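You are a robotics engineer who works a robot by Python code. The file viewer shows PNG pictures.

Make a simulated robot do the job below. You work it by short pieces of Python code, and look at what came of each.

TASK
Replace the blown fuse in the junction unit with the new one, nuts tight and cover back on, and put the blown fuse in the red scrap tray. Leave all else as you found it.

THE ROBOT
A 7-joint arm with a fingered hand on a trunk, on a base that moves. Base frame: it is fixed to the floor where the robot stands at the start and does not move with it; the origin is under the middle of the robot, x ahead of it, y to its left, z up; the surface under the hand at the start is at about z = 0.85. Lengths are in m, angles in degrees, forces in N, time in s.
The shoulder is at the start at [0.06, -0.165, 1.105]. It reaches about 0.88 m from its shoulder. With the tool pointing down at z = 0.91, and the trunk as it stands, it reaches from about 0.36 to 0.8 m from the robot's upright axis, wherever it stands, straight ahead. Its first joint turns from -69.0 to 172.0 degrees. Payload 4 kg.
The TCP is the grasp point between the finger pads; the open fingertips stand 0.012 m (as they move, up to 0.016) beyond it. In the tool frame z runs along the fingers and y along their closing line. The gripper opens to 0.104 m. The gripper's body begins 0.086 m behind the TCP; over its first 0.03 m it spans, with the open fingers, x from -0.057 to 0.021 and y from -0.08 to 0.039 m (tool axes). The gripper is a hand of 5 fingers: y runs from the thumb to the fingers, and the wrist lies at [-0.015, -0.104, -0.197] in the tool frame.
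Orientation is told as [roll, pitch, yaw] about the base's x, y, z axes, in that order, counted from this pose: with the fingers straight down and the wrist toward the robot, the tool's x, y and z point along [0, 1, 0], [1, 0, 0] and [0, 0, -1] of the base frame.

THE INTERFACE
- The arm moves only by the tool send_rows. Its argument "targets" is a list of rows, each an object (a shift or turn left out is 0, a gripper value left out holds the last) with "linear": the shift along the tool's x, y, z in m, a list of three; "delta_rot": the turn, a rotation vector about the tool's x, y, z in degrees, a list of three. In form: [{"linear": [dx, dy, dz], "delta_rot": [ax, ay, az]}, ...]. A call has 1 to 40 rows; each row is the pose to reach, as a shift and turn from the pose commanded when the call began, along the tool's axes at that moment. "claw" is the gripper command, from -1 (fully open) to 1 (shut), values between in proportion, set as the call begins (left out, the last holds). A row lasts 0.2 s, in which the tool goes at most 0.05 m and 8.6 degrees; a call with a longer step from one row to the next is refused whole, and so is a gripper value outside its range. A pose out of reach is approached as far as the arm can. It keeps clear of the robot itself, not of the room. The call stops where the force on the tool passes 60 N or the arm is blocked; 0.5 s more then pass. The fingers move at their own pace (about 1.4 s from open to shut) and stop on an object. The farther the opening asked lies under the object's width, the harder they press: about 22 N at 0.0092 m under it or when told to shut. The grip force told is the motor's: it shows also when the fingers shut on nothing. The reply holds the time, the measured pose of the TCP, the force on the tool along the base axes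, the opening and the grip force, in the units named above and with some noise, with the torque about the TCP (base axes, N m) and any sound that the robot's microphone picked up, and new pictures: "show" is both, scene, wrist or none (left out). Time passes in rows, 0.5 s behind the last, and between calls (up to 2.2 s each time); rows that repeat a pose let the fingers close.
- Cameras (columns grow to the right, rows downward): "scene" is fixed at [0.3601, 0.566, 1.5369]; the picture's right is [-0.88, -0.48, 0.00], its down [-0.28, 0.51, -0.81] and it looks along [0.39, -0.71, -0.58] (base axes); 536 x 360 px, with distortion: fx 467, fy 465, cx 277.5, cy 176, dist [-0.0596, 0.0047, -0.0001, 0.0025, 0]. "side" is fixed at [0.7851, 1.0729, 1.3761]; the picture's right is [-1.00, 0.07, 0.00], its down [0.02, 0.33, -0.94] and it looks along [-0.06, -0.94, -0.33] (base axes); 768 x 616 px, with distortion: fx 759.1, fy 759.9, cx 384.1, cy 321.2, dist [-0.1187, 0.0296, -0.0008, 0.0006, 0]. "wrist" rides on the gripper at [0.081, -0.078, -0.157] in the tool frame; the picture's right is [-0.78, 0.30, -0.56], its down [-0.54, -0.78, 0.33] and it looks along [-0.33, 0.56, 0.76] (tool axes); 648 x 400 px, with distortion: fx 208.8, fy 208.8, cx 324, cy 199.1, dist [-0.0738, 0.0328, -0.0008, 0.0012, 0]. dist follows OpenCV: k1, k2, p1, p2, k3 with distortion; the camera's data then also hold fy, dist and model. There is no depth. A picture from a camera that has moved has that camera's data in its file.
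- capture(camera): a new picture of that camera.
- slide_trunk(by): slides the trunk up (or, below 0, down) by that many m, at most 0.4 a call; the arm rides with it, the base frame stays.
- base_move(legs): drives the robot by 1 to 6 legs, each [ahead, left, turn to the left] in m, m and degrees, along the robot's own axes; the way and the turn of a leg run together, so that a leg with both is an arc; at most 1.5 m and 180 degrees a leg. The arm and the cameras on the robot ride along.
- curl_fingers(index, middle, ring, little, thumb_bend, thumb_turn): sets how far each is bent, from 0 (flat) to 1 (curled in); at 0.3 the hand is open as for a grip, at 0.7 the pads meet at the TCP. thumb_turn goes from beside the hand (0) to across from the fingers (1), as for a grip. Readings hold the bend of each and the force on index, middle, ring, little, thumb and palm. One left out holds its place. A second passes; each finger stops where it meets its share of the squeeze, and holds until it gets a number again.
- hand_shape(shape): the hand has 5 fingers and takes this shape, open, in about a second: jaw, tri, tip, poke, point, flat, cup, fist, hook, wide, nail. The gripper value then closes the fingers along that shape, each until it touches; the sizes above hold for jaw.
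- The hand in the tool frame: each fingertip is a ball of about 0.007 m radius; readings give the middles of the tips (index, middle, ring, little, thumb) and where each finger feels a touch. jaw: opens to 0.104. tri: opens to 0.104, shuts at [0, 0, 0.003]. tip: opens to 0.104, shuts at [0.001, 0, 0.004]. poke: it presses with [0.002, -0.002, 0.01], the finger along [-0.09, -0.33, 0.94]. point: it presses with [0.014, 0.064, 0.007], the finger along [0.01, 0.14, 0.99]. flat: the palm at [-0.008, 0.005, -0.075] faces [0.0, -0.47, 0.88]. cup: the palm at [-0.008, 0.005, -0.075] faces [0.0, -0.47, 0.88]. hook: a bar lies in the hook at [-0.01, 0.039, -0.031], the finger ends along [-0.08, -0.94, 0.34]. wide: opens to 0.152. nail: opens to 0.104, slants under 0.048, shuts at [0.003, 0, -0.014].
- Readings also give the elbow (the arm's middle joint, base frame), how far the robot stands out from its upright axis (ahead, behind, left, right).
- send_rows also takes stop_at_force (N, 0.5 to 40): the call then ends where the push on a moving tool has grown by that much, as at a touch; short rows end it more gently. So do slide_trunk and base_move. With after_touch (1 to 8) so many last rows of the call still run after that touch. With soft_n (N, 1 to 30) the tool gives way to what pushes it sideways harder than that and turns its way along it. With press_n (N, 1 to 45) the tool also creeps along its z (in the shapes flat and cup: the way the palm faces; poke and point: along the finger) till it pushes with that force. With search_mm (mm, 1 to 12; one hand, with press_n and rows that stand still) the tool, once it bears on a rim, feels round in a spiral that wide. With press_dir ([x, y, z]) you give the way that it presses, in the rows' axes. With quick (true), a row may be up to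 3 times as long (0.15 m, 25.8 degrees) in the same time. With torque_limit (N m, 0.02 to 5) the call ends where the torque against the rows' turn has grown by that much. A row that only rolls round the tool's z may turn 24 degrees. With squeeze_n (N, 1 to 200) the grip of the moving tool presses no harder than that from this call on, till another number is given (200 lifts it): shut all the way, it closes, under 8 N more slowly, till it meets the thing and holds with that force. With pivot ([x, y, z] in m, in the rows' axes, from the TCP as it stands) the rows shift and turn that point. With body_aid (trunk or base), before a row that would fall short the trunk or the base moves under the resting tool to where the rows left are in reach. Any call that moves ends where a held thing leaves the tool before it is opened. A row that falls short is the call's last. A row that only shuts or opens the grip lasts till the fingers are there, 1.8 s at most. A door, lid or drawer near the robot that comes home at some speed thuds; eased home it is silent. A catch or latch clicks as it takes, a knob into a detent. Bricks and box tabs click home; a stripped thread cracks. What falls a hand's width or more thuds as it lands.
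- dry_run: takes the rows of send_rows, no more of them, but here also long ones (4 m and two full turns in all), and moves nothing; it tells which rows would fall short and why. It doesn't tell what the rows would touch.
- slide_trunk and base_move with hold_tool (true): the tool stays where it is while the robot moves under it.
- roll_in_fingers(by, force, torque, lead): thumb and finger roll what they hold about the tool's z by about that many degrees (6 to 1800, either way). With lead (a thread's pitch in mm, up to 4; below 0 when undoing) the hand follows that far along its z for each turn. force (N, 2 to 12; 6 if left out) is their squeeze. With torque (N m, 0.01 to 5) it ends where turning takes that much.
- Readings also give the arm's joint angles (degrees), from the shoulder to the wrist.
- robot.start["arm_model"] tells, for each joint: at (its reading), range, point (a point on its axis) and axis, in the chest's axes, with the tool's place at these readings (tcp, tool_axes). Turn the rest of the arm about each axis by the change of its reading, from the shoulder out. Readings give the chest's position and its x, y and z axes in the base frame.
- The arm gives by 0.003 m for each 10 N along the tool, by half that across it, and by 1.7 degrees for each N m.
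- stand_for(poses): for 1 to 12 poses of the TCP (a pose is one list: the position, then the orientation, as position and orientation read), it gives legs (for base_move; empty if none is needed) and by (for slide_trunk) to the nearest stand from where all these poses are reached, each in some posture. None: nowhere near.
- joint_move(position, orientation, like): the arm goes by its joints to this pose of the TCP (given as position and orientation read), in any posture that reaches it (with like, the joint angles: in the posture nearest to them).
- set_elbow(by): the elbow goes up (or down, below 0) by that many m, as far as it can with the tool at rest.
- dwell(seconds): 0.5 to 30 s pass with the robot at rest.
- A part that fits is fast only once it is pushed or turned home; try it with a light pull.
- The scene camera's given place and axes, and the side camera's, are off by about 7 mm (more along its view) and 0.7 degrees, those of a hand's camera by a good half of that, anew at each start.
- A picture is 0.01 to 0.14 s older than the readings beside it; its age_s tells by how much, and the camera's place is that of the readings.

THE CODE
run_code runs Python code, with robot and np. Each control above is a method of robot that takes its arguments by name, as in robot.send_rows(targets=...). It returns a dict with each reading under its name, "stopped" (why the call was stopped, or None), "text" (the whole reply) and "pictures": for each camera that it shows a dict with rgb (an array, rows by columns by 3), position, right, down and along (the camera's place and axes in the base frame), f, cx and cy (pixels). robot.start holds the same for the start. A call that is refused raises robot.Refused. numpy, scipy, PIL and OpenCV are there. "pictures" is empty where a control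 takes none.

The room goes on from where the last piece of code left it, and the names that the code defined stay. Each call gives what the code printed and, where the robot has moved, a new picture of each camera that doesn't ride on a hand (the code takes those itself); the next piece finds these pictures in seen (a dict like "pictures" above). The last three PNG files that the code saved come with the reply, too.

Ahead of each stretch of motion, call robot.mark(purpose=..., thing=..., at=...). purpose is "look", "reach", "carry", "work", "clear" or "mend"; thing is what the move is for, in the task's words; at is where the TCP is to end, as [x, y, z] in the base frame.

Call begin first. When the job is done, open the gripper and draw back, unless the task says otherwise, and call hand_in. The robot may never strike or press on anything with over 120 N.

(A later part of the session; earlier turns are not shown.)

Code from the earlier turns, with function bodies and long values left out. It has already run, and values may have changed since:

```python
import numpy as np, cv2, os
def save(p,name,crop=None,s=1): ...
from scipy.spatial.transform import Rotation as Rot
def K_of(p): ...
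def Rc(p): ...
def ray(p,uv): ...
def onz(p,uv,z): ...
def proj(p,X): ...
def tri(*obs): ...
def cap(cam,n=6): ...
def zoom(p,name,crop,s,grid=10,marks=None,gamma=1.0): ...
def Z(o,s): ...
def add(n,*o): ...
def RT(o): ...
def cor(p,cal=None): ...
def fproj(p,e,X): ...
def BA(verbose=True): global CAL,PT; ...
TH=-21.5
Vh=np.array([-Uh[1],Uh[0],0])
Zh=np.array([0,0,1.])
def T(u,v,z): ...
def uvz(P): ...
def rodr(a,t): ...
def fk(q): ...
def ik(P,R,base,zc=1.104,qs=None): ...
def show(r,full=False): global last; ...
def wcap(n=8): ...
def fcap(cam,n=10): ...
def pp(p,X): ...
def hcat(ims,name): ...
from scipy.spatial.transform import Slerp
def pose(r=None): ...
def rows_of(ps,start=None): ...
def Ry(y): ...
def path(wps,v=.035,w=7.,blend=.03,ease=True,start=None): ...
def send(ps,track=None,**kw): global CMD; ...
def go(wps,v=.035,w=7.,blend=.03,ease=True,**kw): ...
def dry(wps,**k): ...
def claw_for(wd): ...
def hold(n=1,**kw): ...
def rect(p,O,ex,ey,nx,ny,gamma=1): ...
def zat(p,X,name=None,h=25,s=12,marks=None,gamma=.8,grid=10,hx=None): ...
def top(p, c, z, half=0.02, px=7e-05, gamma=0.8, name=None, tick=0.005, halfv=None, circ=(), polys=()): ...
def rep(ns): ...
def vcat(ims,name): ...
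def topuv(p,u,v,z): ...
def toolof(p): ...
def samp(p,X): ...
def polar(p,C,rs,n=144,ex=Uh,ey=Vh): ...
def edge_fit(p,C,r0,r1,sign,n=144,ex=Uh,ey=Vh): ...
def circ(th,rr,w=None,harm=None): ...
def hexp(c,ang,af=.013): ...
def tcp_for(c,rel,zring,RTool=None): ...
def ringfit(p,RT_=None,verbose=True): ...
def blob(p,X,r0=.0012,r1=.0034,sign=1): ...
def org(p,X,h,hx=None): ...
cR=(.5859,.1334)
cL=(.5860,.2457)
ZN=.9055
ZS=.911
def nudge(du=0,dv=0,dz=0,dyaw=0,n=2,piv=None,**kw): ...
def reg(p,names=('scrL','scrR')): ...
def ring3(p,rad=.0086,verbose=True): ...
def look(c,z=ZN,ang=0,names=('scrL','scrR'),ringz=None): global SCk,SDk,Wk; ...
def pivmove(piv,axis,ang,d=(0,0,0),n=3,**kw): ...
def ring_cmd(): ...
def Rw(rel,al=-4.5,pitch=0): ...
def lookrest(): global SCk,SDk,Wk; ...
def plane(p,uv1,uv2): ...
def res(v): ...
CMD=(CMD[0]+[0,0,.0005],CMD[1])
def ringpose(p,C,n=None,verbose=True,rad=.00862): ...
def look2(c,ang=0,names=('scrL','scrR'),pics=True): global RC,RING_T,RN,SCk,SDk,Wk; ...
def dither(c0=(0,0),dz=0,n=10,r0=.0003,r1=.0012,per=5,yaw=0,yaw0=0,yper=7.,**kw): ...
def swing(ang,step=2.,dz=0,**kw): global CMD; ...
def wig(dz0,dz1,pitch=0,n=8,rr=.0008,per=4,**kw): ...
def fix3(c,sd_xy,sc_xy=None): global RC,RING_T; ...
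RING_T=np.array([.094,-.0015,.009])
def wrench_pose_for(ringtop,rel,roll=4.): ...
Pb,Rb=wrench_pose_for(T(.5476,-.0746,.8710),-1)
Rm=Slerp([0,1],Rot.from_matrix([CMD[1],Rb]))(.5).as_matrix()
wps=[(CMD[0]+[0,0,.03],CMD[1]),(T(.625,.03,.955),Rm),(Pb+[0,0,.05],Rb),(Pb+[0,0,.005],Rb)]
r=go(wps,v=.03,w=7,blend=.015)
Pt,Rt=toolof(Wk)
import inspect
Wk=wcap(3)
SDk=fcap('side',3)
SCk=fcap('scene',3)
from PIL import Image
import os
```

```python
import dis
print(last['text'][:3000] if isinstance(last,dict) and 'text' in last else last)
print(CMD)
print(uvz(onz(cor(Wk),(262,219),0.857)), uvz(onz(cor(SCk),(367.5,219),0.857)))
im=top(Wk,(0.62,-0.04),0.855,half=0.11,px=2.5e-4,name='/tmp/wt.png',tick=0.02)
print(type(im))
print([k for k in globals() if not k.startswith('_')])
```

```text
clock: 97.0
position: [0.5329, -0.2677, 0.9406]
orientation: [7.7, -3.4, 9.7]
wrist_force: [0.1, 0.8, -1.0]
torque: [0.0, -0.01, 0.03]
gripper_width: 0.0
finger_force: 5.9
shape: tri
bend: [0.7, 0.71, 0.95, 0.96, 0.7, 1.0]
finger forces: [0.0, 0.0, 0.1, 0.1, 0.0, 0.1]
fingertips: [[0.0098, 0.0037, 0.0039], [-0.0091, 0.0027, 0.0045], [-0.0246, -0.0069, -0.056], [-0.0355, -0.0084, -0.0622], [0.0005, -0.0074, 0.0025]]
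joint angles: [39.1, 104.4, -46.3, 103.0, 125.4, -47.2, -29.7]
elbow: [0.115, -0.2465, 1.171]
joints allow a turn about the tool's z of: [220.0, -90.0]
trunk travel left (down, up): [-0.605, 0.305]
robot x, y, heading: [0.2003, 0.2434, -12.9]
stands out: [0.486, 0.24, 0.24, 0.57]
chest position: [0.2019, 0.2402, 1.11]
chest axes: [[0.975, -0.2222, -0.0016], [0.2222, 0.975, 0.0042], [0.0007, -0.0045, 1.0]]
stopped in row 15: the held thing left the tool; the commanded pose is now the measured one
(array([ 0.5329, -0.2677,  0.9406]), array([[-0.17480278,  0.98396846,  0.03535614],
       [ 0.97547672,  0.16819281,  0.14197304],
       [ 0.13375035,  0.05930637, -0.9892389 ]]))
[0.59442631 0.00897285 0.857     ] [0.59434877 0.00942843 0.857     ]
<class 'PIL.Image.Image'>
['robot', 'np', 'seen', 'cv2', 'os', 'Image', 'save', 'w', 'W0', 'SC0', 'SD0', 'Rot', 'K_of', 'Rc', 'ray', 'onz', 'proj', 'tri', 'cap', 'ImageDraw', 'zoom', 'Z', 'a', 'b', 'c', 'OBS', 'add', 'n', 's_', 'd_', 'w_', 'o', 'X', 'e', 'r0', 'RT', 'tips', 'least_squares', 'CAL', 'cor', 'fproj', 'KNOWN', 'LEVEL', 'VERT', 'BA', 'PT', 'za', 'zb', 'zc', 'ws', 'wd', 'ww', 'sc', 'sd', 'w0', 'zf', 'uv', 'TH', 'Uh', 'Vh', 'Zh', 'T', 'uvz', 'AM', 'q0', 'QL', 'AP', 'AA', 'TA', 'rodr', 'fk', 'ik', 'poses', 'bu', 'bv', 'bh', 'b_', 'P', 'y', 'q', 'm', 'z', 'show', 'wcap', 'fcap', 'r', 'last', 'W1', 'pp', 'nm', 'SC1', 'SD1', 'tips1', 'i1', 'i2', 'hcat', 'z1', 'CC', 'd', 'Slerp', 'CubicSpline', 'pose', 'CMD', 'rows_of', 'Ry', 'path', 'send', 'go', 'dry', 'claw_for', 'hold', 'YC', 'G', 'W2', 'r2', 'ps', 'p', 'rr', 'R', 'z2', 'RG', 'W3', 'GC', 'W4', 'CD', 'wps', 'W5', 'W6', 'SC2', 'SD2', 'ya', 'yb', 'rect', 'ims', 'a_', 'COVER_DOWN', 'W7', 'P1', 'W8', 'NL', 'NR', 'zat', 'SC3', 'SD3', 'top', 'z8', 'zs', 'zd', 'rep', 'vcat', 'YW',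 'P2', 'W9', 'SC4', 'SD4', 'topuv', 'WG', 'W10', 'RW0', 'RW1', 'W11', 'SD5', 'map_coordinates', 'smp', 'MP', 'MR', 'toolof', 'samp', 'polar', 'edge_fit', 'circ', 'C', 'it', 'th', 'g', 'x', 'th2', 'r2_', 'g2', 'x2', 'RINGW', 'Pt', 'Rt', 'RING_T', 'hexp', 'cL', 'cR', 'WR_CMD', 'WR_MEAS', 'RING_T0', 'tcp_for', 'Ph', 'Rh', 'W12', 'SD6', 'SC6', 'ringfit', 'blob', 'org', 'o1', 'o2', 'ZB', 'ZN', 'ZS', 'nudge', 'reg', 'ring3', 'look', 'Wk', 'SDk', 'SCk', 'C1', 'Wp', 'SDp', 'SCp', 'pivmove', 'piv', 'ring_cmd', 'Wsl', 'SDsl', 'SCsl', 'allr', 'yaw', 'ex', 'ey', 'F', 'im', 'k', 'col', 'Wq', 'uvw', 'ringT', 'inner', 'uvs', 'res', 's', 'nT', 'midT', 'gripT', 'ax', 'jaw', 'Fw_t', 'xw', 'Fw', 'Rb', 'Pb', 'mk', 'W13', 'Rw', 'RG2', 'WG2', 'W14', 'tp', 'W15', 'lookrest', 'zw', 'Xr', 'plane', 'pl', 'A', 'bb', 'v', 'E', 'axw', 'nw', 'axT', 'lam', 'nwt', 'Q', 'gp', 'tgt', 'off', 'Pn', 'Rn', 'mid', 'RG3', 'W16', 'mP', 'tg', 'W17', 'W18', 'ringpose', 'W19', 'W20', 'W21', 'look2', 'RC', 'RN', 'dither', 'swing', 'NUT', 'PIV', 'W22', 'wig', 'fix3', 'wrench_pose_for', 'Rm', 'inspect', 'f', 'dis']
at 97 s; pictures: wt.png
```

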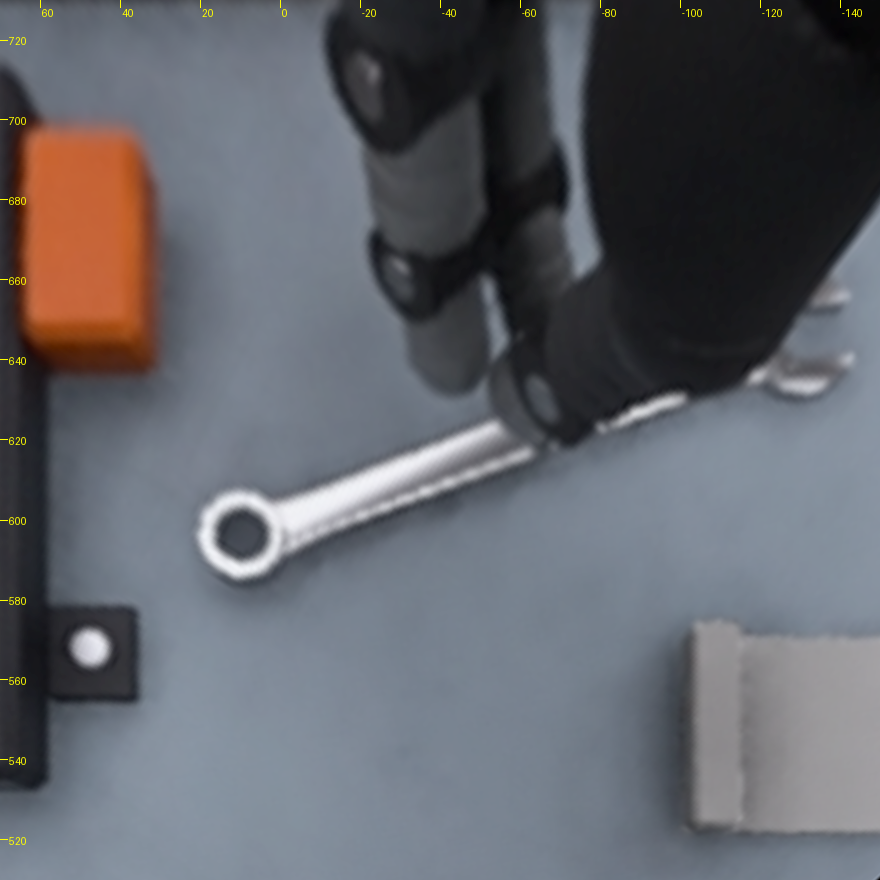

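```python
print(cR,cL, claw_for(0.024))
cRv=np.array([.5859,.1334]); cLv=np.array([.5860,.2457])
Ptgt=T(cRv[0],cRv[1],0.930)
print(dry([(Ptgt,TH+14)]))
robot.mark(purpose='reach',thing='right fuse nut',at=list(map(float,T(cRv[0],cRv[1],0.897))))
r=robot.hand_shape(shape='nail'); last=r; show(r,True)
r=go([(T(.588,.08,0.942),TH+18),(Ptgt,TH+14)],claw=claw_for(0.025),squeeze_n=6)
show(r,True)
Wk=wcap(4); SDk=fcap('side',4); SCk=fcap('scene',4)
a=zat(Wk,T(cRv[0],cRv[1],0.92),h=60,s=6)
b=zat(SDk,T(cRv[0],cRv[1],0.93),h=45,s=8)
hcat([a,b],'/tmp/a.png')
```

```text
(0.5859, 0.1334) (0.586, 0.2457) 0.5384615384615384
every row is in reach
fingertips at the last pose, as now bent (base frame): [[0.599, -0.082, 0.925], [0.596, -0.1, 0.926], [0.583, -0.114, 0.985], [0.581, -0.125, 0.991], [0.587, -0.09, 0.926]]
None
clock: 97.9
position: [0.5324, -0.2673, 0.9411]
orientation: [7.6, -3.7, 9.7]
wrist_force: [0.6, 0.6, 0.2]
torque: [0.02, -0.04, 0.03]
gripper_width: 0.0914
finger_force: 0.0
shape: nail
bend: [0.32, 0.92, 0.95, 0.96, 0.35, 0.98]
finger forces: [0.1, 0.0, 0.0, 0.0, 0.1, 0.0]
fingertips: [[0.001, 0.059, 0.0028], [-0.0093, -0.0049, -0.0437], [-0.0246, -0.0069, -0.056], [-0.0355, -0.0084, -0.0622], [-0.0007, -0.056, 0.0022]]
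joint angles: [39.1, 104.4, -46.2, 103.0, 125.4, -47.2, -29.7]
elbow: [0.113, -0.2466, 1.1745]
trunk travel left (down, up): [-0.605, 0.305]
robot x, y, heading: [0.2003, 0.2434, -13.0]
stands out: [0.5, 0.24, 0.24, 0.57]
chest position: [0.2016, 0.24, 1.1099]
chest axes: [[0.9749, -0.2225, -0.001], [0.2225, 0.9749, 0.0042], [0.0, -0.0043, 1.0]]
t 99.8 uvz [0.5861 0.1326 0.929 ] ori [-0.1, -0.2, -7.6] F(uvz) [0.1 0.  1.1] tq [-0.03, 0.02, 0.02] w 0.0256 g 0.1 [0.0, 0.1, 0.0, 0.0, 0.1, 0.0] stop None
    joints allow a turn about the tool's z of: [120.0, -210.0]
clock: 99.8
position: [0.5939, -0.0914, 0.929]
orientation: [-0.1, -0.2, -7.6]
wrist_force: [0.1, 0.0, 1.1]
torque: [-0.03, 0.02, 0.02]
gripper_width: 0.0256
finger_force: 0.1
shape: nail
bend: [0.72, 0.93, 0.95, 0.96, 0.5, 1.0]
finger forces: [0.0, 0.1, 0.0, 0.0, 0.1, 0.0]
fingertips: [[0.0023, 0.0174, -0.0135], [-0.01, -0.0038, -0.0478], [-0.0246, -0.0069, -0.056], [-0.0355, -0.0084, -0.0622], [0.0025, -0.0223, -0.0158]]
joint angles: [34.3, 68.9, -22.8, 131.5, 59.4, -84.1, 41.9]
elbow: [0.2371, -0.2552, 1.0151]
joints allow a turn about the tool's z of: [120.0, -210.0]
trunk travel left (down, up): [-0.605, 0.305]
robot x, y, heading: [0.2003, 0.2434, -13.0]
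stands out: [0.517, 0.24, 0.24, 0.562]
chest position: [0.2028, 0.2404, 1.1096]
chest axes: [[0.9749, -0.2225, -0.0016], [0.2225, 0.9749, 0.0034], [0.0008, -0.0037, 1.0]]
at 100 s; pictures: scene, side, a.png
```

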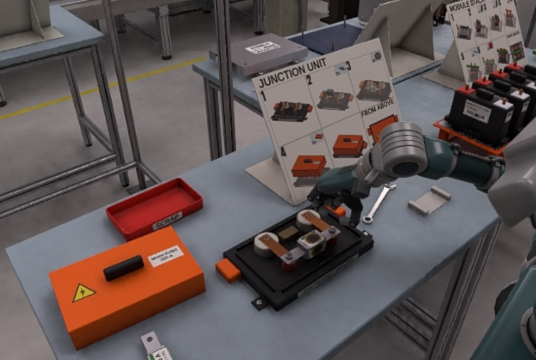

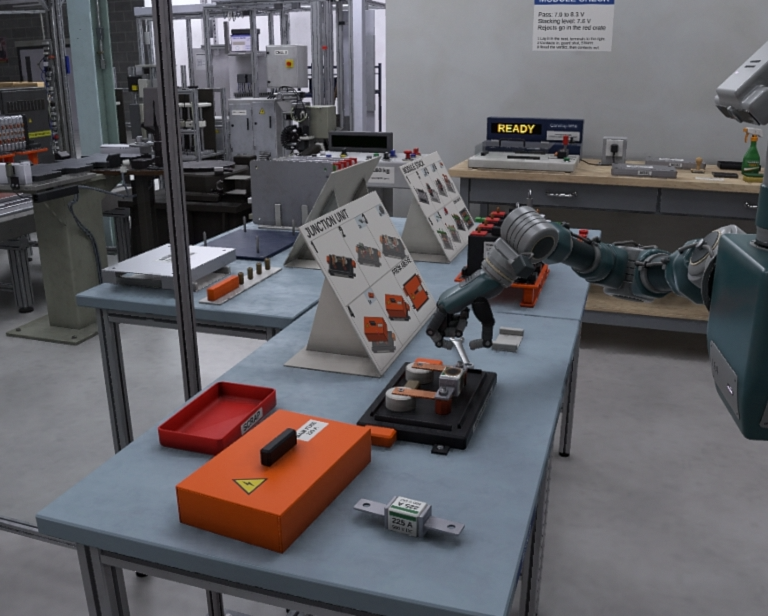

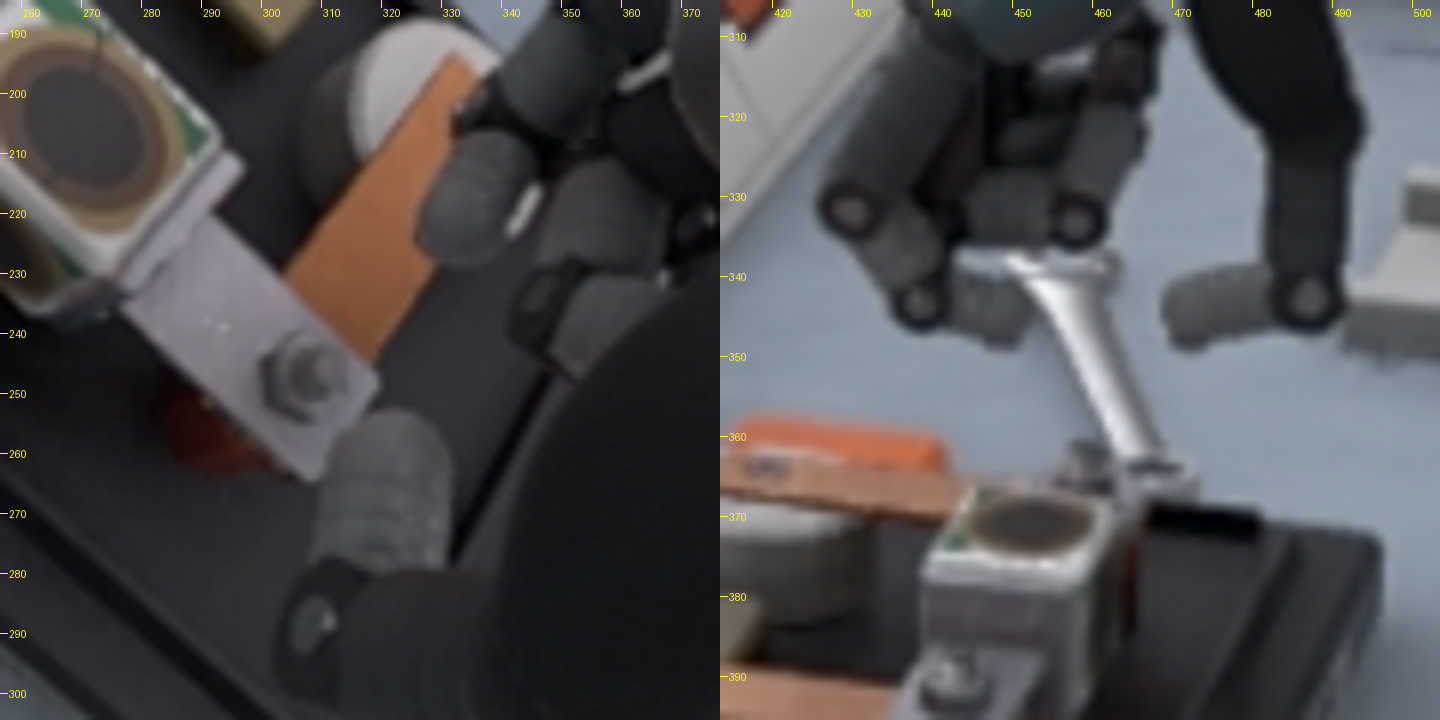

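```python
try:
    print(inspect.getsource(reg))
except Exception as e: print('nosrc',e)
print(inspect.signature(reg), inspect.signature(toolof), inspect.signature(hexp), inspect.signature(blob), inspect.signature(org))
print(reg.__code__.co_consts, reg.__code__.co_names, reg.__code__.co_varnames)
print(toolof(Wk)); print(pose(last))
print(last.keys())
tipsB=[pose(last)[0]+pose(last)[1]@np.array(t) for t in np.array(last['fingertips'])[[0,4]]]
print([uvz(t) for t in tipsB])
a=top(Wk,cRv,ZN,half=0.018,px=5e-5,circ=[(cRv,0.004)],polys=[hexp(cRv,44)])
b=zat(SDk,(tipsB[0]+tipsB[1])/2,h=24,s=15,marks=[pp(SDk,t) for t in tipsB])
hcat([a,b],'/tmp/a.png')
```

```text
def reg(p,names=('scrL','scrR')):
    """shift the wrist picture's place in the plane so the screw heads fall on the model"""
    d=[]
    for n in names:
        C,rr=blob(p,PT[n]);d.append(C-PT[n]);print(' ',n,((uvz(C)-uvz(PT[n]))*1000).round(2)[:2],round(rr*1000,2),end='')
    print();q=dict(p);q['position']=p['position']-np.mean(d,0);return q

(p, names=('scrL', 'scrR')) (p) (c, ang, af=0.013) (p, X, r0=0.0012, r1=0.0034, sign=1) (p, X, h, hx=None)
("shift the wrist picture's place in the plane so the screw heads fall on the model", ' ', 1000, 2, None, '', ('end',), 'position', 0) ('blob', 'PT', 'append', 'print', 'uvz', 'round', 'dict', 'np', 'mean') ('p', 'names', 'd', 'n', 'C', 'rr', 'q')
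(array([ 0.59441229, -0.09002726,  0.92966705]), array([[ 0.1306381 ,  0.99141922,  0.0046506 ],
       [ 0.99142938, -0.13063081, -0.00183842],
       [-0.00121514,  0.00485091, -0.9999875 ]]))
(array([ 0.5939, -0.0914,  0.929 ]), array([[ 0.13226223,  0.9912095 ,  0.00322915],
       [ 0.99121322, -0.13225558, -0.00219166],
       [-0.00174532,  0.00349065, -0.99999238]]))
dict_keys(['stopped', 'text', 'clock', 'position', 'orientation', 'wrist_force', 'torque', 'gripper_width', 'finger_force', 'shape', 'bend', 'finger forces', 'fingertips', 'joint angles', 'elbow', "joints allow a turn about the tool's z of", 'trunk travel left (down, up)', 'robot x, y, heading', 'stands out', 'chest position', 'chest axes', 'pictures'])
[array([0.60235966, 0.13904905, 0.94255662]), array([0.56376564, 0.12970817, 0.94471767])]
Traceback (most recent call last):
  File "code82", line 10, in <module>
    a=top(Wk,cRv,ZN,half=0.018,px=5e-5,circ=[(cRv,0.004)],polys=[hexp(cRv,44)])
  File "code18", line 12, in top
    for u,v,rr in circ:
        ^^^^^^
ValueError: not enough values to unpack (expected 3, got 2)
at 100 s; pictures: none, as the robot has not moved
```

```python
def tipsof(Pt,Rt,r=None):
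    r=r or last
    return np.array([Pt+Rt@np.array(t) for t in np.array(r['fingertips'])[[0,4]]])
Wr=reg(Wk,('scrL',))
Pt,Rt=toolof(Wr); tb=tipsof(Pt,Rt); print(uvz(Pt),[uvz(t) for t in tb], uvz(tb.mean(0)))
a=top(Wr,cRv,ZN,half=0.018,px=5e-5,polys=[hexp(cRv,44)])
b=top(Wr,cRv,ZS,half=0.018,px=5e-5,circ=[(*cRv,0.0035)])
hcat([a,b],'/tmp/a.png')
a=zat(Wr,tb.mean(0),h=45,s=8,marks=tb)
b=zat(SDk,tb.mean(0),h=24,s=15,marks=tb)
hcat([a,b],'/tmp/b.png')
```

```text
scrL [0.37 1.29] 1.94
[0.58567522 0.13279567 0.92966705] [array([0.60193494, 0.13923508, 0.9432485 ]), array([0.56335376, 0.1298291 , 0.94535564])] [0.58264435 0.13453209 0.94430207]
at 100 s; pictures: a.png, b.png
```

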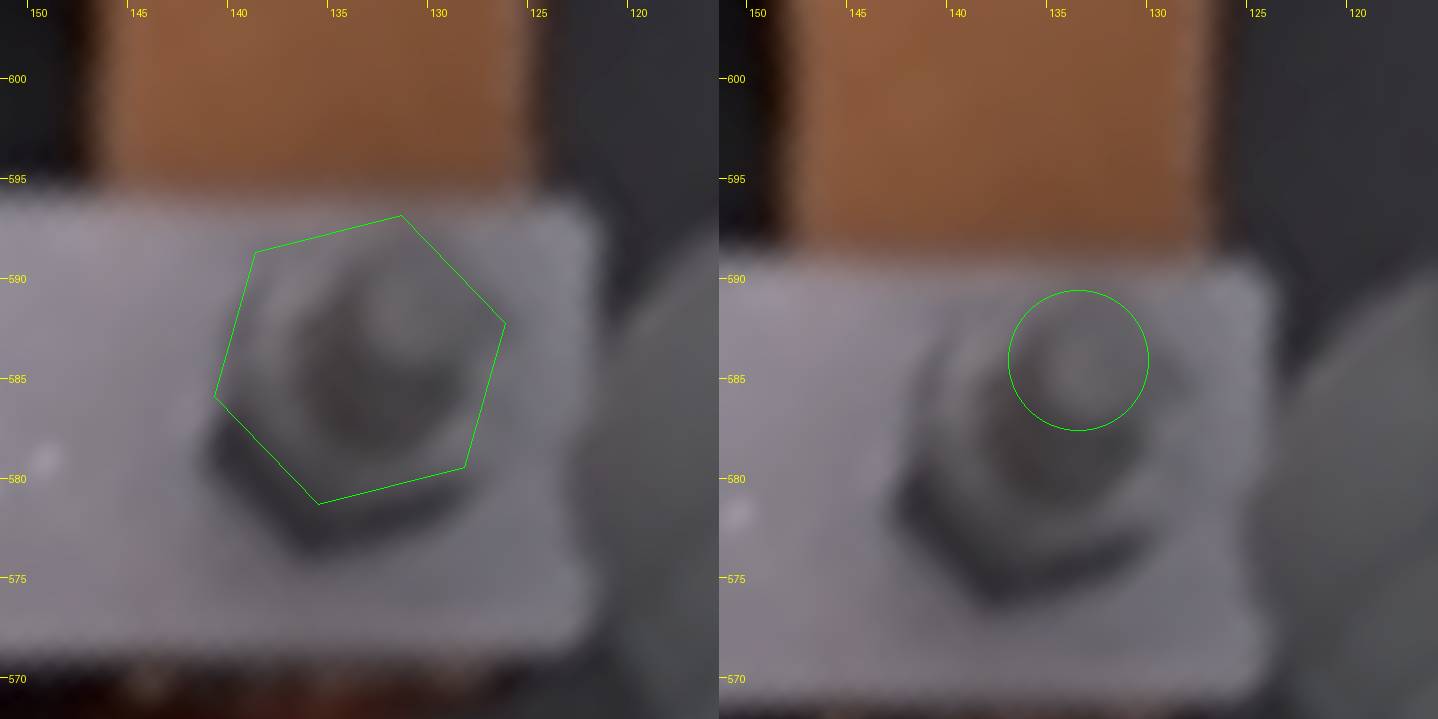

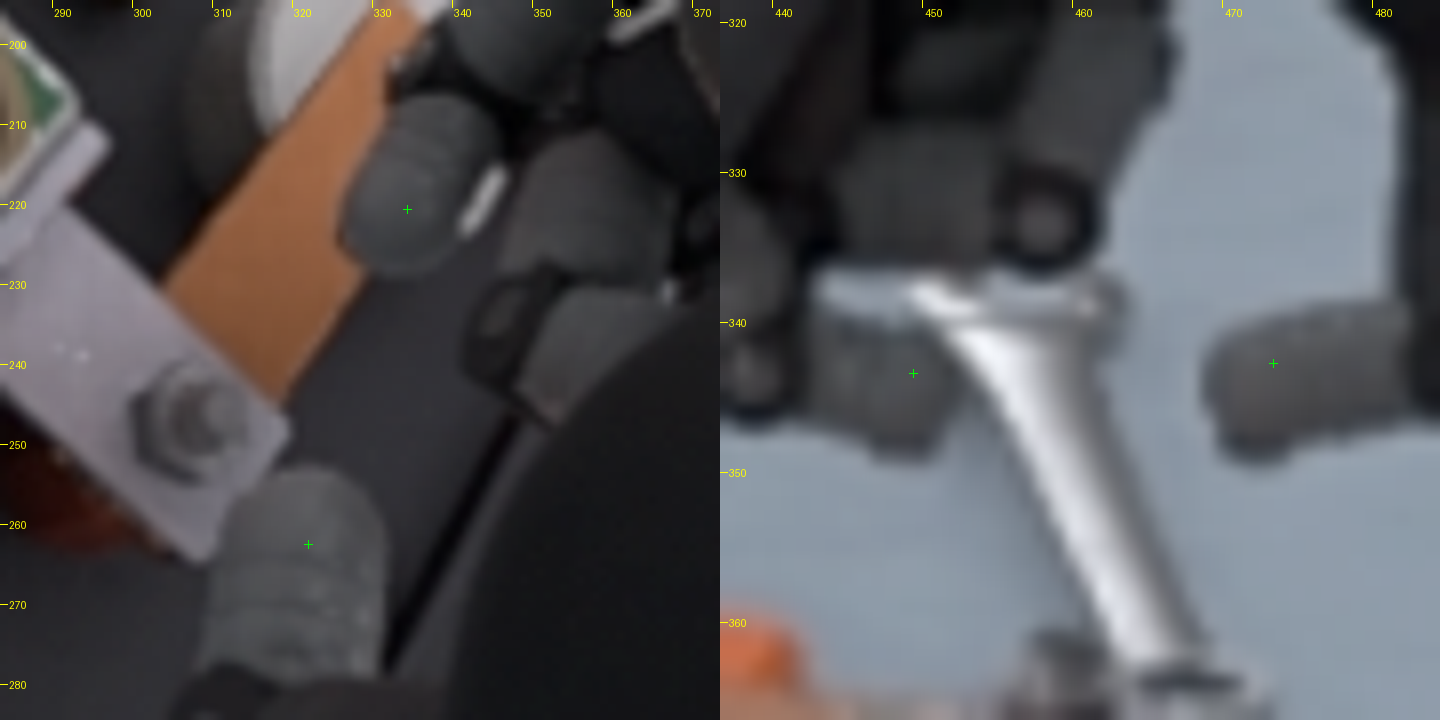

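```python
def midT(r=None):
    r=r or last; t=np.array(r['fingertips']); return (t[0]+t[4])/2
Rn=Ry(TH+14)
mt=np.array([0.0026,-0.0018,-0.0146])
Pn=T(*cRv,0.9185)-Rn@mt
r=go([(Pn,Rn)],v=0.012,claw=claw_for(0.018))
print(last['fingertips'],last['bend'])
Wk=wcap(4); SDk=fcap('side',4); SCk=fcap('scene',4)
Wr=reg(Wk,('scrL',))
Pt,Rt=toolof(Wr); tb=tipsof(Pt,Rt); print(uvz(Pt),[uvz(t) for t in tb], uvz(tb.mean(0)))
a=zat(Wr,tb.mean(0),h=36,s=10,marks=np.vstack([tb,T(*cRv,ZS)]))
b=zat(SDk,tb.mean(0),h=24,s=15,marks=np.vstack([tb,T(*cRv,ZS)]))
hcat([a,b],'/tmp/b.png')
```

```text
t 101.1 uvz [0.5887 0.1314 0.9033] ori [0.0, -0.2, -7.6] F(uvz) [-1.3  0.1 -0.3] tq [0.02, 0.02, 0.02] w 0.0175 g 0.1 [0.0, 0.0, 0.0, 0.0, 0.0, 0.1] stop None
    joints allow a turn about the tool's z of: [120.0, -220.0]
[[0.0029, 0.0164, -0.0129], [-0.0086, -0.004, -0.047], [-0.0248, -0.0077, -0.056], [-0.0355, -0.0084, -0.0622], [0.0039, -0.0174, -0.0156]] [0.72, 0.93, 0.95, 0.96, 0.5, 1.0]
  scrL [-0.95  0.18] 2.07
[0.58813546 0.13026678 0.90310561] [array([0.60329856, 0.13704464, 0.91606405]), array([0.57025965, 0.1298001 , 0.91864805])] [0.5867791  0.13342237 0.91735605]
at 101 s; pictures: scene, side, b.png
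```

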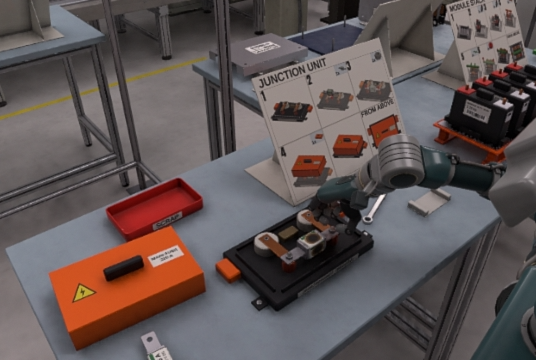

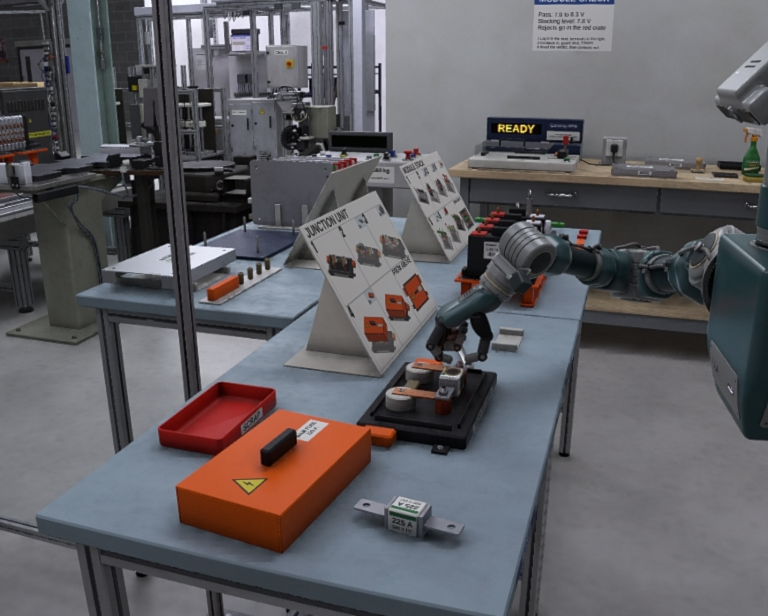

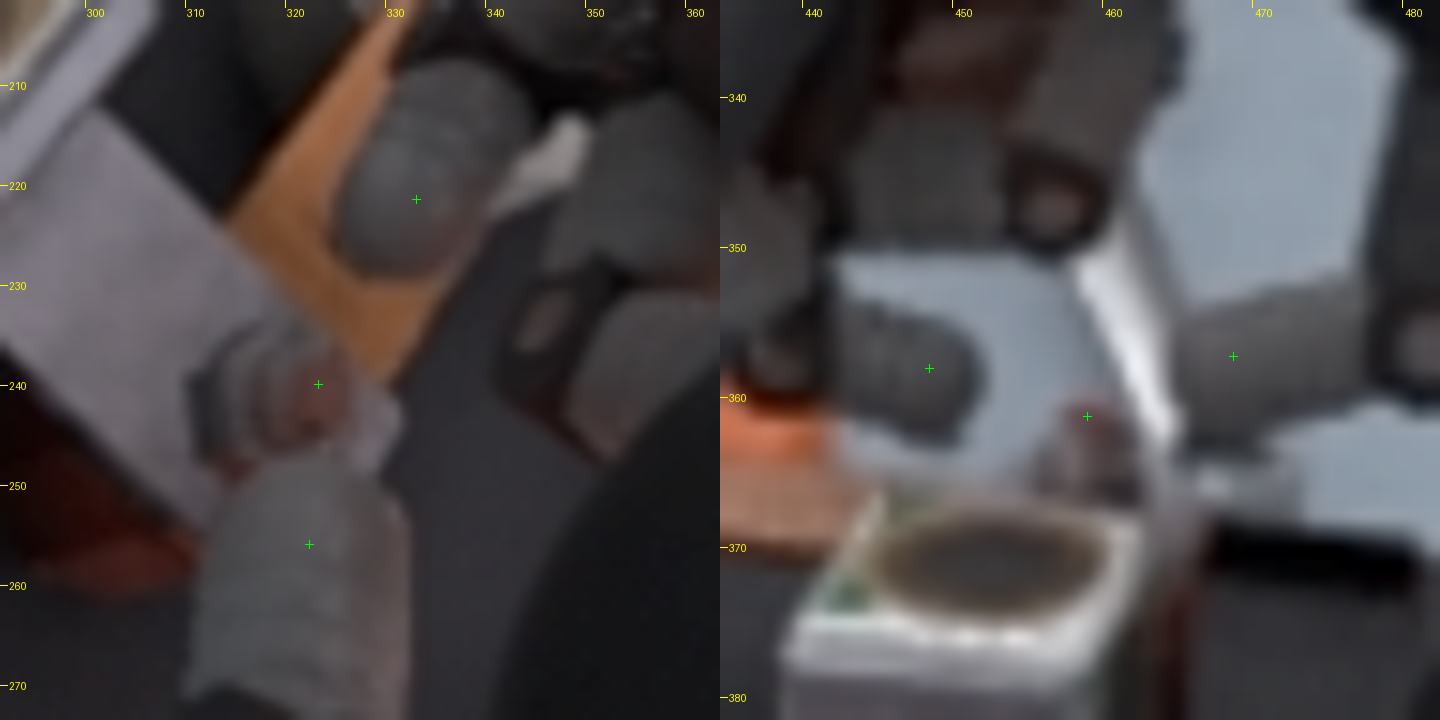

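```python
P0,R0=CMD
ps=[(P0+T(-0.0009*min(1,k/2),0,-0.002*k),R0) for k in range(1,7)]
r=send(ps,stop_at_force=2.5)
print(last['fingertips'],last['bend'])
Wk=wcap(4); SDk=fcap('side',4); SCk=fcap('scene',4)
Wr=reg(Wk,('scrL',))
Pt,Rt=toolof(Wr); tb=tipsof(Pt,Rt); print(uvz(Pt),[uvz(t) for t in tb], uvz(tb.mean(0)))
a=zat(Wr,tb.mean(0),h=36,s=10,marks=np.vstack([tb,T(*cRv,ZS)]))
b=zat(SDk,tb.mean(0),h=24,s=15,marks=np.vstack([tb,T(*cRv,ZS)]))
hcat([a,b],'/tmp/b.png'); print(last['text'])
```

```text
t 102.9 uvz [0.5882 0.1299 0.8952] ori [0.0, -0.2, -7.6] F(uvz) [0.3 0.6 0.7] tq [-0.02, 0.01, 0.02] w 0.0175 g 0.1 [0.0, 0.0, 0.1, 0.0, 0.4, 0.1] stop stopped in row 6: the force on the tool changed by as much as was asked; the commanded pose now lies on the row's line, as far along as the tool got
    touch: [-, -, -, -, [-0.001, -0.0111, -0.0067]] | joints allow a turn about the tool's z of: [120.0, -220.0] | stopped in row 6: the force on the tool changed by as much as was asked; the commanded pose now lies on the row's line, as far along as the tool got
[[0.0029, 0.0164, -0.0129], [-0.0086, -0.004, -0.047], [-0.0248, -0.0077, -0.056], [-0.0355, -0.0084, -0.0622], [0.0039, -0.0174, -0.0156]] [0.72, 0.93, 0.95, 0.96, 0.5, 1.0]
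  scrL [-1.15  0.16] 2.09
[0.58731101 0.12969423 0.89429188] [array([0.60250196, 0.13647096, 0.90721824]), array([0.56946176, 0.12925527, 0.90986562])] [0.58598186 0.13286312 0.90854193]
clock: 102.9
position: [0.5949, -0.0947, 0.8952]
orientation: [0.0, -0.2, -7.6]
wrist_force: [0.5, 0.4, 0.7]
torque: [-0.02, 0.01, 0.02]
gripper_width: 0.0175
finger_force: 0.1
shape: nail
bend: [0.72, 0.93, 0.95, 0.96, 0.5, 1.0]
finger forces: [0.0, 0.0, 0.1, 0.0, 0.4, 0.1]
fingertips: [[0.0029, 0.0164, -0.0129], [-0.0086, -0.004, -0.047], [-0.0248, -0.0077, -0.056], [-0.0355, -0.0084, -0.0622], [0.0039, -0.0174, -0.0156]]
touch: [-, -, -, -, [-0.001, -0.0111, -0.0067]]
joint angles: [28.0, 70.2, -23.7, 131.1, 55.1, -78.0, 42.3]
elbow: [0.2213, -0.2529, 1.0104]
joints allow a turn about the tool's z of: [120.0, -220.0]
trunk travel left (down, up): [-0.605, 0.305]
robot x, y, heading: [0.2003, 0.2434, -13.0]
stands out: [0.517, 0.24, 0.24, 0.564]
chest position: [0.2027, 0.2404, 1.1095]
chest axes: [[0.9749, -0.2224, -0.0015], [0.2224, 0.9749, 0.0034], [0.0007, -0.0036, 1.0]]
stopped in row 6: the force on the tool changed by as much as was asked; the commanded pose now lies on the row's line, as far along as the tool got
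at 103 s; pictures: scene, side, b.png
```

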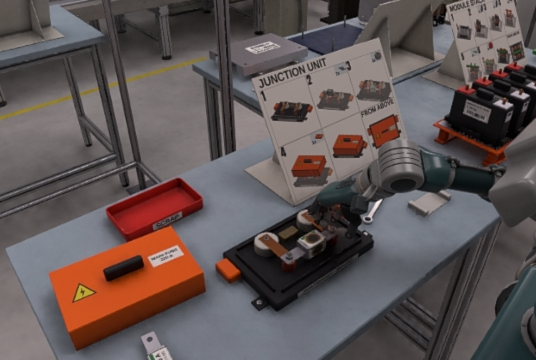

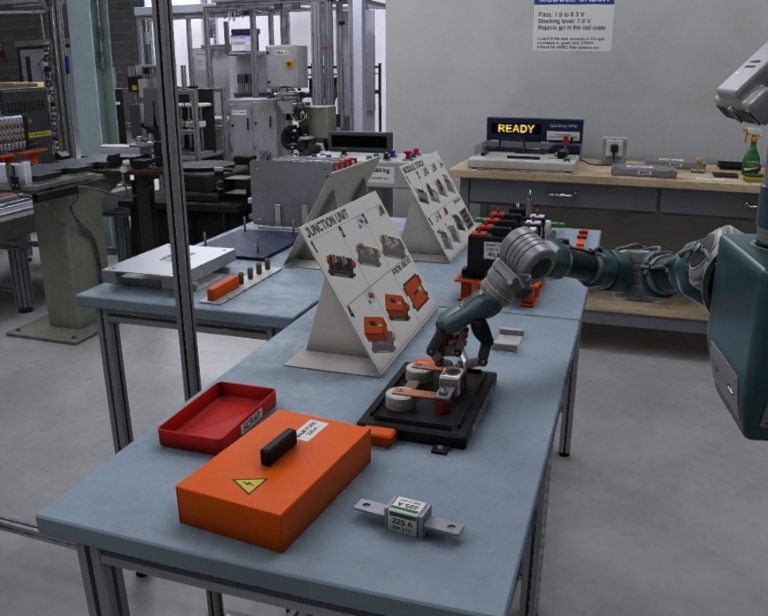

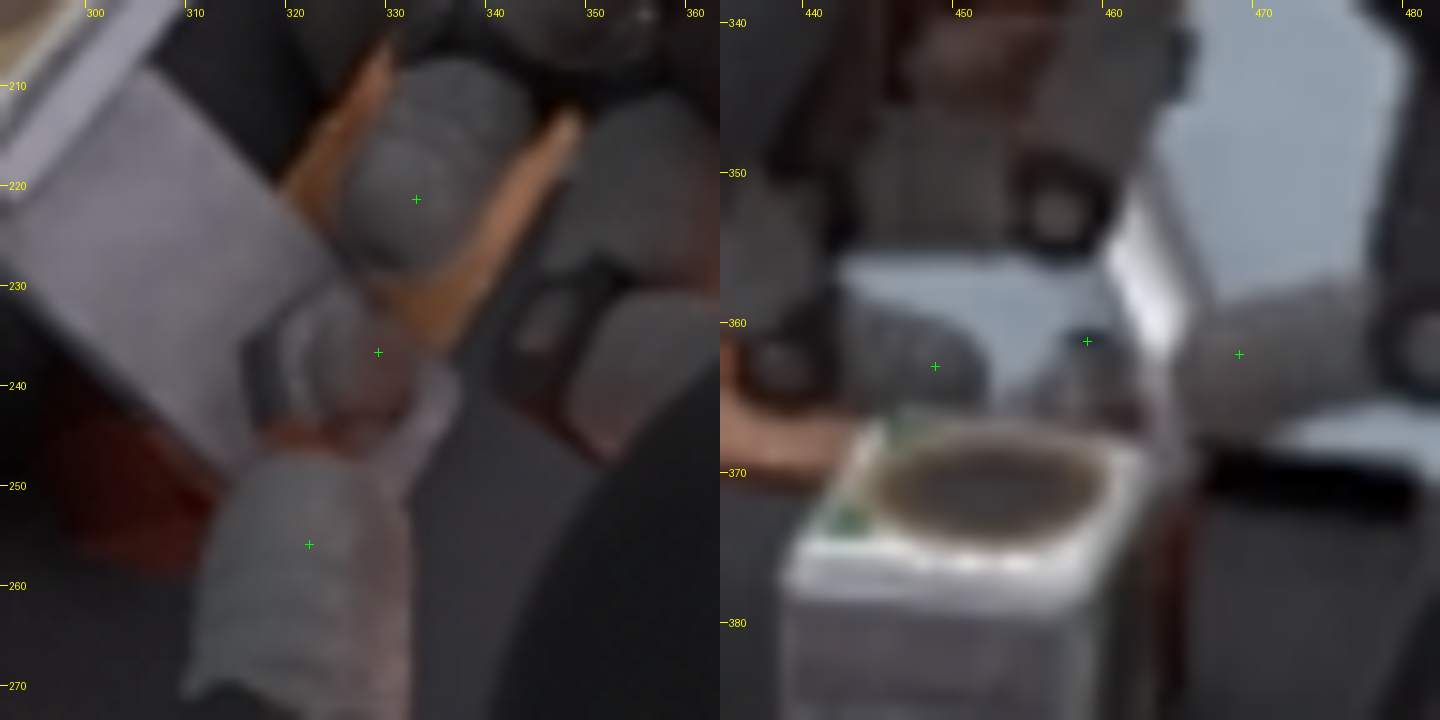

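```python
P0,R0=CMD
ps=[(P0+T(-0.0002,0.0003,0.0010),R0)]*3
r=send(ps,claw=1,squeeze_n=6)
print(last['text'])
def chk(c,names=('scrL',),z=None,h=36):
    global Wk,SDk,SCk,Wr,tb
    Wk=wcap(4); SDk=fcap('side',4); SCk=fcap('scene',4)
    Wr=reg(Wk,names) if names else Wk
    Pt,Rt=toolof(Wr); tb=tipsof(Pt,Rt); print('tool',uvz(Pt).round(4),'tips',[uvz(t).round(4) for t in tb],'mid', uvz(tb.mean(0)).round(4))
    mk=np.vstack([tb,T(*c,ZS if z is None else z)])
    a=zat(Wr,tb.mean(0),h=h,s=int(360/h),marks=mk)
    b=zat(SDk,tb.mean(0),h=24,s=15,marks=mk)
    hcat([a,b],'/tmp/b.png')
chk(cRv)
```

```text
t 104.2 uvz [0.5876 0.1312 0.8967] ori [0.0, -0.2, -7.5] F(uvz) [0.7 0.7 2.5] tq [-0.03, 0.02, 0.01] w 0.0104 g 5.6 [3.8, 0.0, 0.1, 0.0, 3.3, 0.0] stop None
    mean force: [0.24, 0.15, 0.36] | touch: [[-0.0002, 0.0061, -0.0092], -, -, -, [0.0017, -0.0069, -0.0111]] | joints allow a turn about the tool's z of: [120.0, -220.0]
clock: 104.2
position: [0.5948, -0.0933, 0.8967]
orientation: [0.0, -0.2, -7.5]
wrist_force: [0.9, 0.4, 2.5]
mean force: [0.24, 0.15, 0.36]
torque: [-0.03, 0.02, 0.01]
gripper_width: 0.0104
finger_force: 5.6
shape: nail
bend: [0.74, 0.97, 0.98, 1.0, 0.5, 1.0]
finger forces: [3.8, 0.0, 0.1, 0.0, 3.3, 0.0]
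fingertips: [[0.0023, 0.0113, -0.0141], [-0.0089, -0.0037, -0.0522], [-0.0249, -0.0068, -0.0596], [-0.036, -0.0081, -0.0673], [0.0023, -0.0127, -0.0157]]
touch: [[-0.0002, 0.0061, -0.0092], -, -, -, [0.0017, -0.0069, -0.0111]]
joint angles: [28.6, 69.8, -23.7, 131.2, 55.2, -78.6, 42.3]
elbow: [0.2251, -0.2552, 1.008]
joints allow a turn about the tool's z of: [120.0, -220.0]
trunk travel left (down, up): [-0.605, 0.305]
robot x, y, heading: [0.2003, 0.2434, -12.9]
stands out: [0.513, 0.24, 0.24, 0.563]
chest position: [0.2027, 0.2406, 1.1096]
chest axes: [[0.975, -0.2224, -0.0015], [0.2224, 0.975, 0.0032], [0.0007, -0.0035, 1.0]]
  scrL [0.89 0.38] 2.11
tool [0.5863 0.1312 0.8974] tips [array([0.5967, 0.1361, 0.9116]), array([0.5734, 0.1303, 0.9131])] mid [0.585  0.1332 0.9123]
at 104 s; pictures: scene, side, b.png
```

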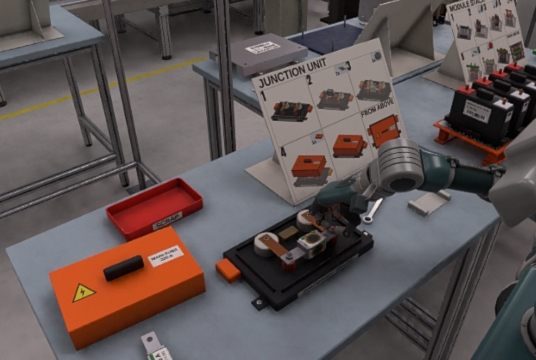

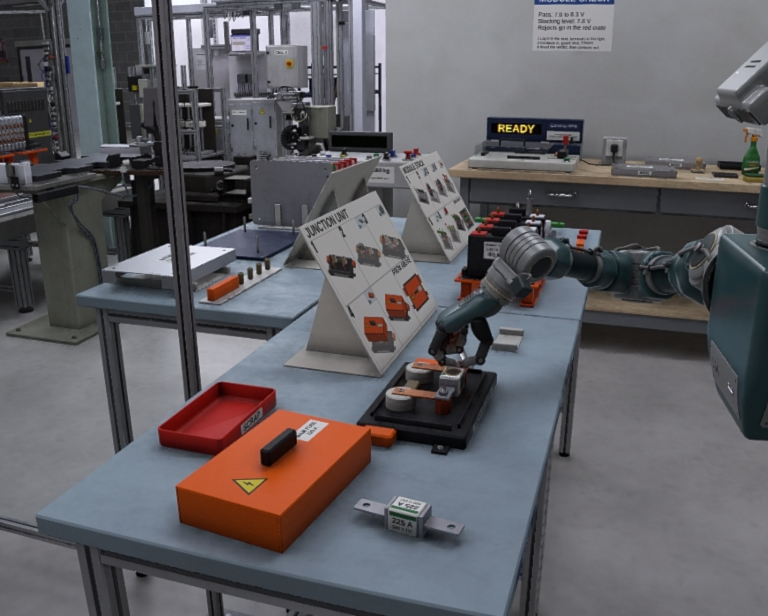

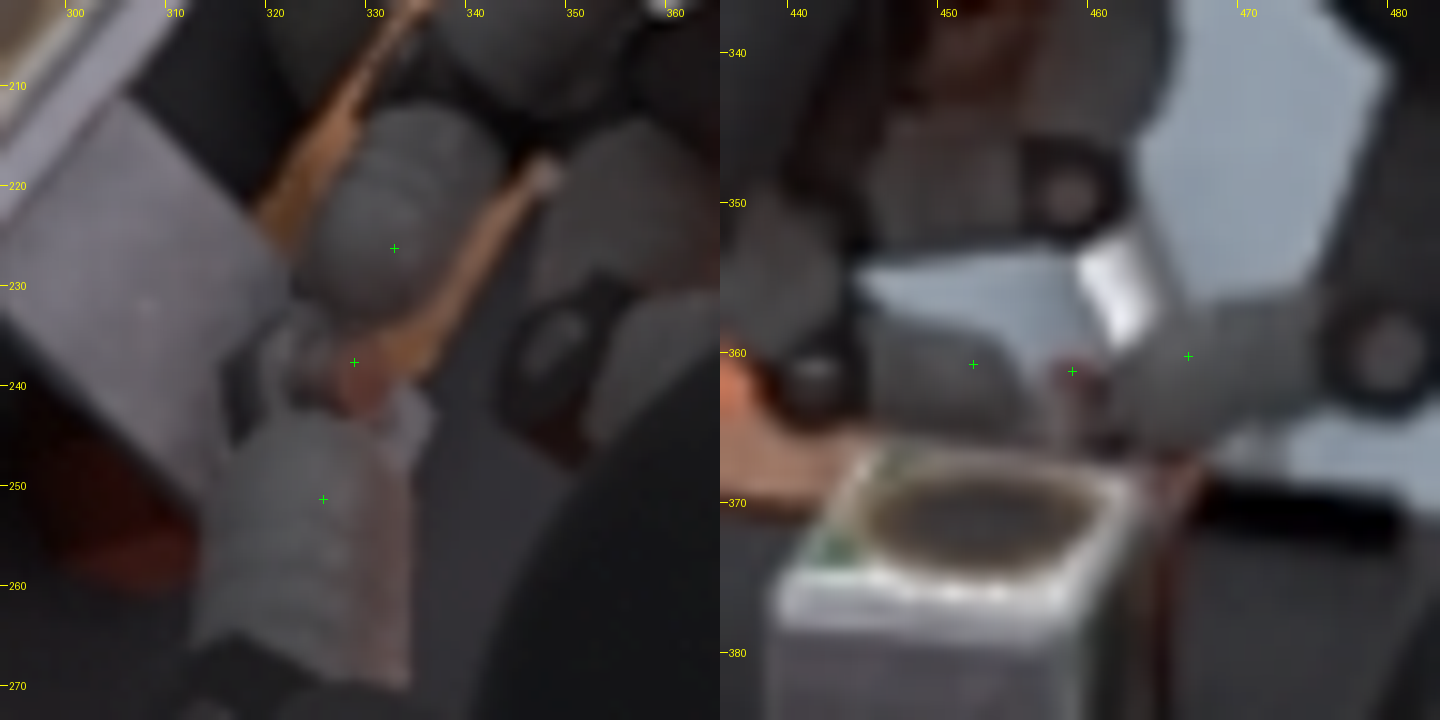

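```python
robot.mark(purpose='work',thing='right fuse nut',at=list(map(float,T(cRv[0]+.002,cRv[1]-.002,0.907))))
r=robot.roll_in_fingers(by=-1800,lead=-0.8,force=5); last=r; CMD=pose(r)
print(r['text'])
chk(cRv)
```

```text
clock: 129.9
position: [0.5939, -0.0885, 0.9083]
orientation: [0.2, 0.1, -149.4]
wrist_force: [-0.2, -0.4, 0.8]
torque: [0.0, 0.04, -0.02]
gripper_width: 0.0002
finger_force: 4.8
shape: nail
bend: [0.76, 1.0, 1.0, 1.0, 1.0, 1.0]
finger forces: [0.0, 0.0, 0.0, 0.0, 0.1, 0.1]
fingertips: [[0.0038, 0.003, -0.0143], [-0.007, -0.002, -0.0573], [-0.0249, -0.0051, -0.0642], [-0.0366, -0.0058, -0.0688], [0.003, -0.0082, -0.0168]]
joint angles: [104.5, 44.2, -110.6, 99.5, 104.2, -114.7, -170.1]
elbow: [0.4153, -0.2031, 1.1675]
trunk travel left (down, up): [-0.606, 0.304]
robot x, y, heading: [0.2003, 0.2434, -13.0]
stands out: [0.582, 0.24, 0.24, 0.468]
chest position: [0.2034, 0.2416, 1.1117]
chest axes: [[0.9749, -0.2224, -0.0026], [0.2224, 0.9749, 0.0027], [0.002, -0.0032, 1.0]]
fingers rolled: -260.0
strokes: 3
stopped: the grip shut on nothing
  scrL [0. 0.] 0.0
tool [0.5846 0.1333 0.9083] tips [array([0.5857, 0.1286, 0.9226]), array([0.592 , 0.138 , 0.9251])] mid [0.5888 0.1333 0.9239]
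at 130 s; pictures: scene, side, b.png
```

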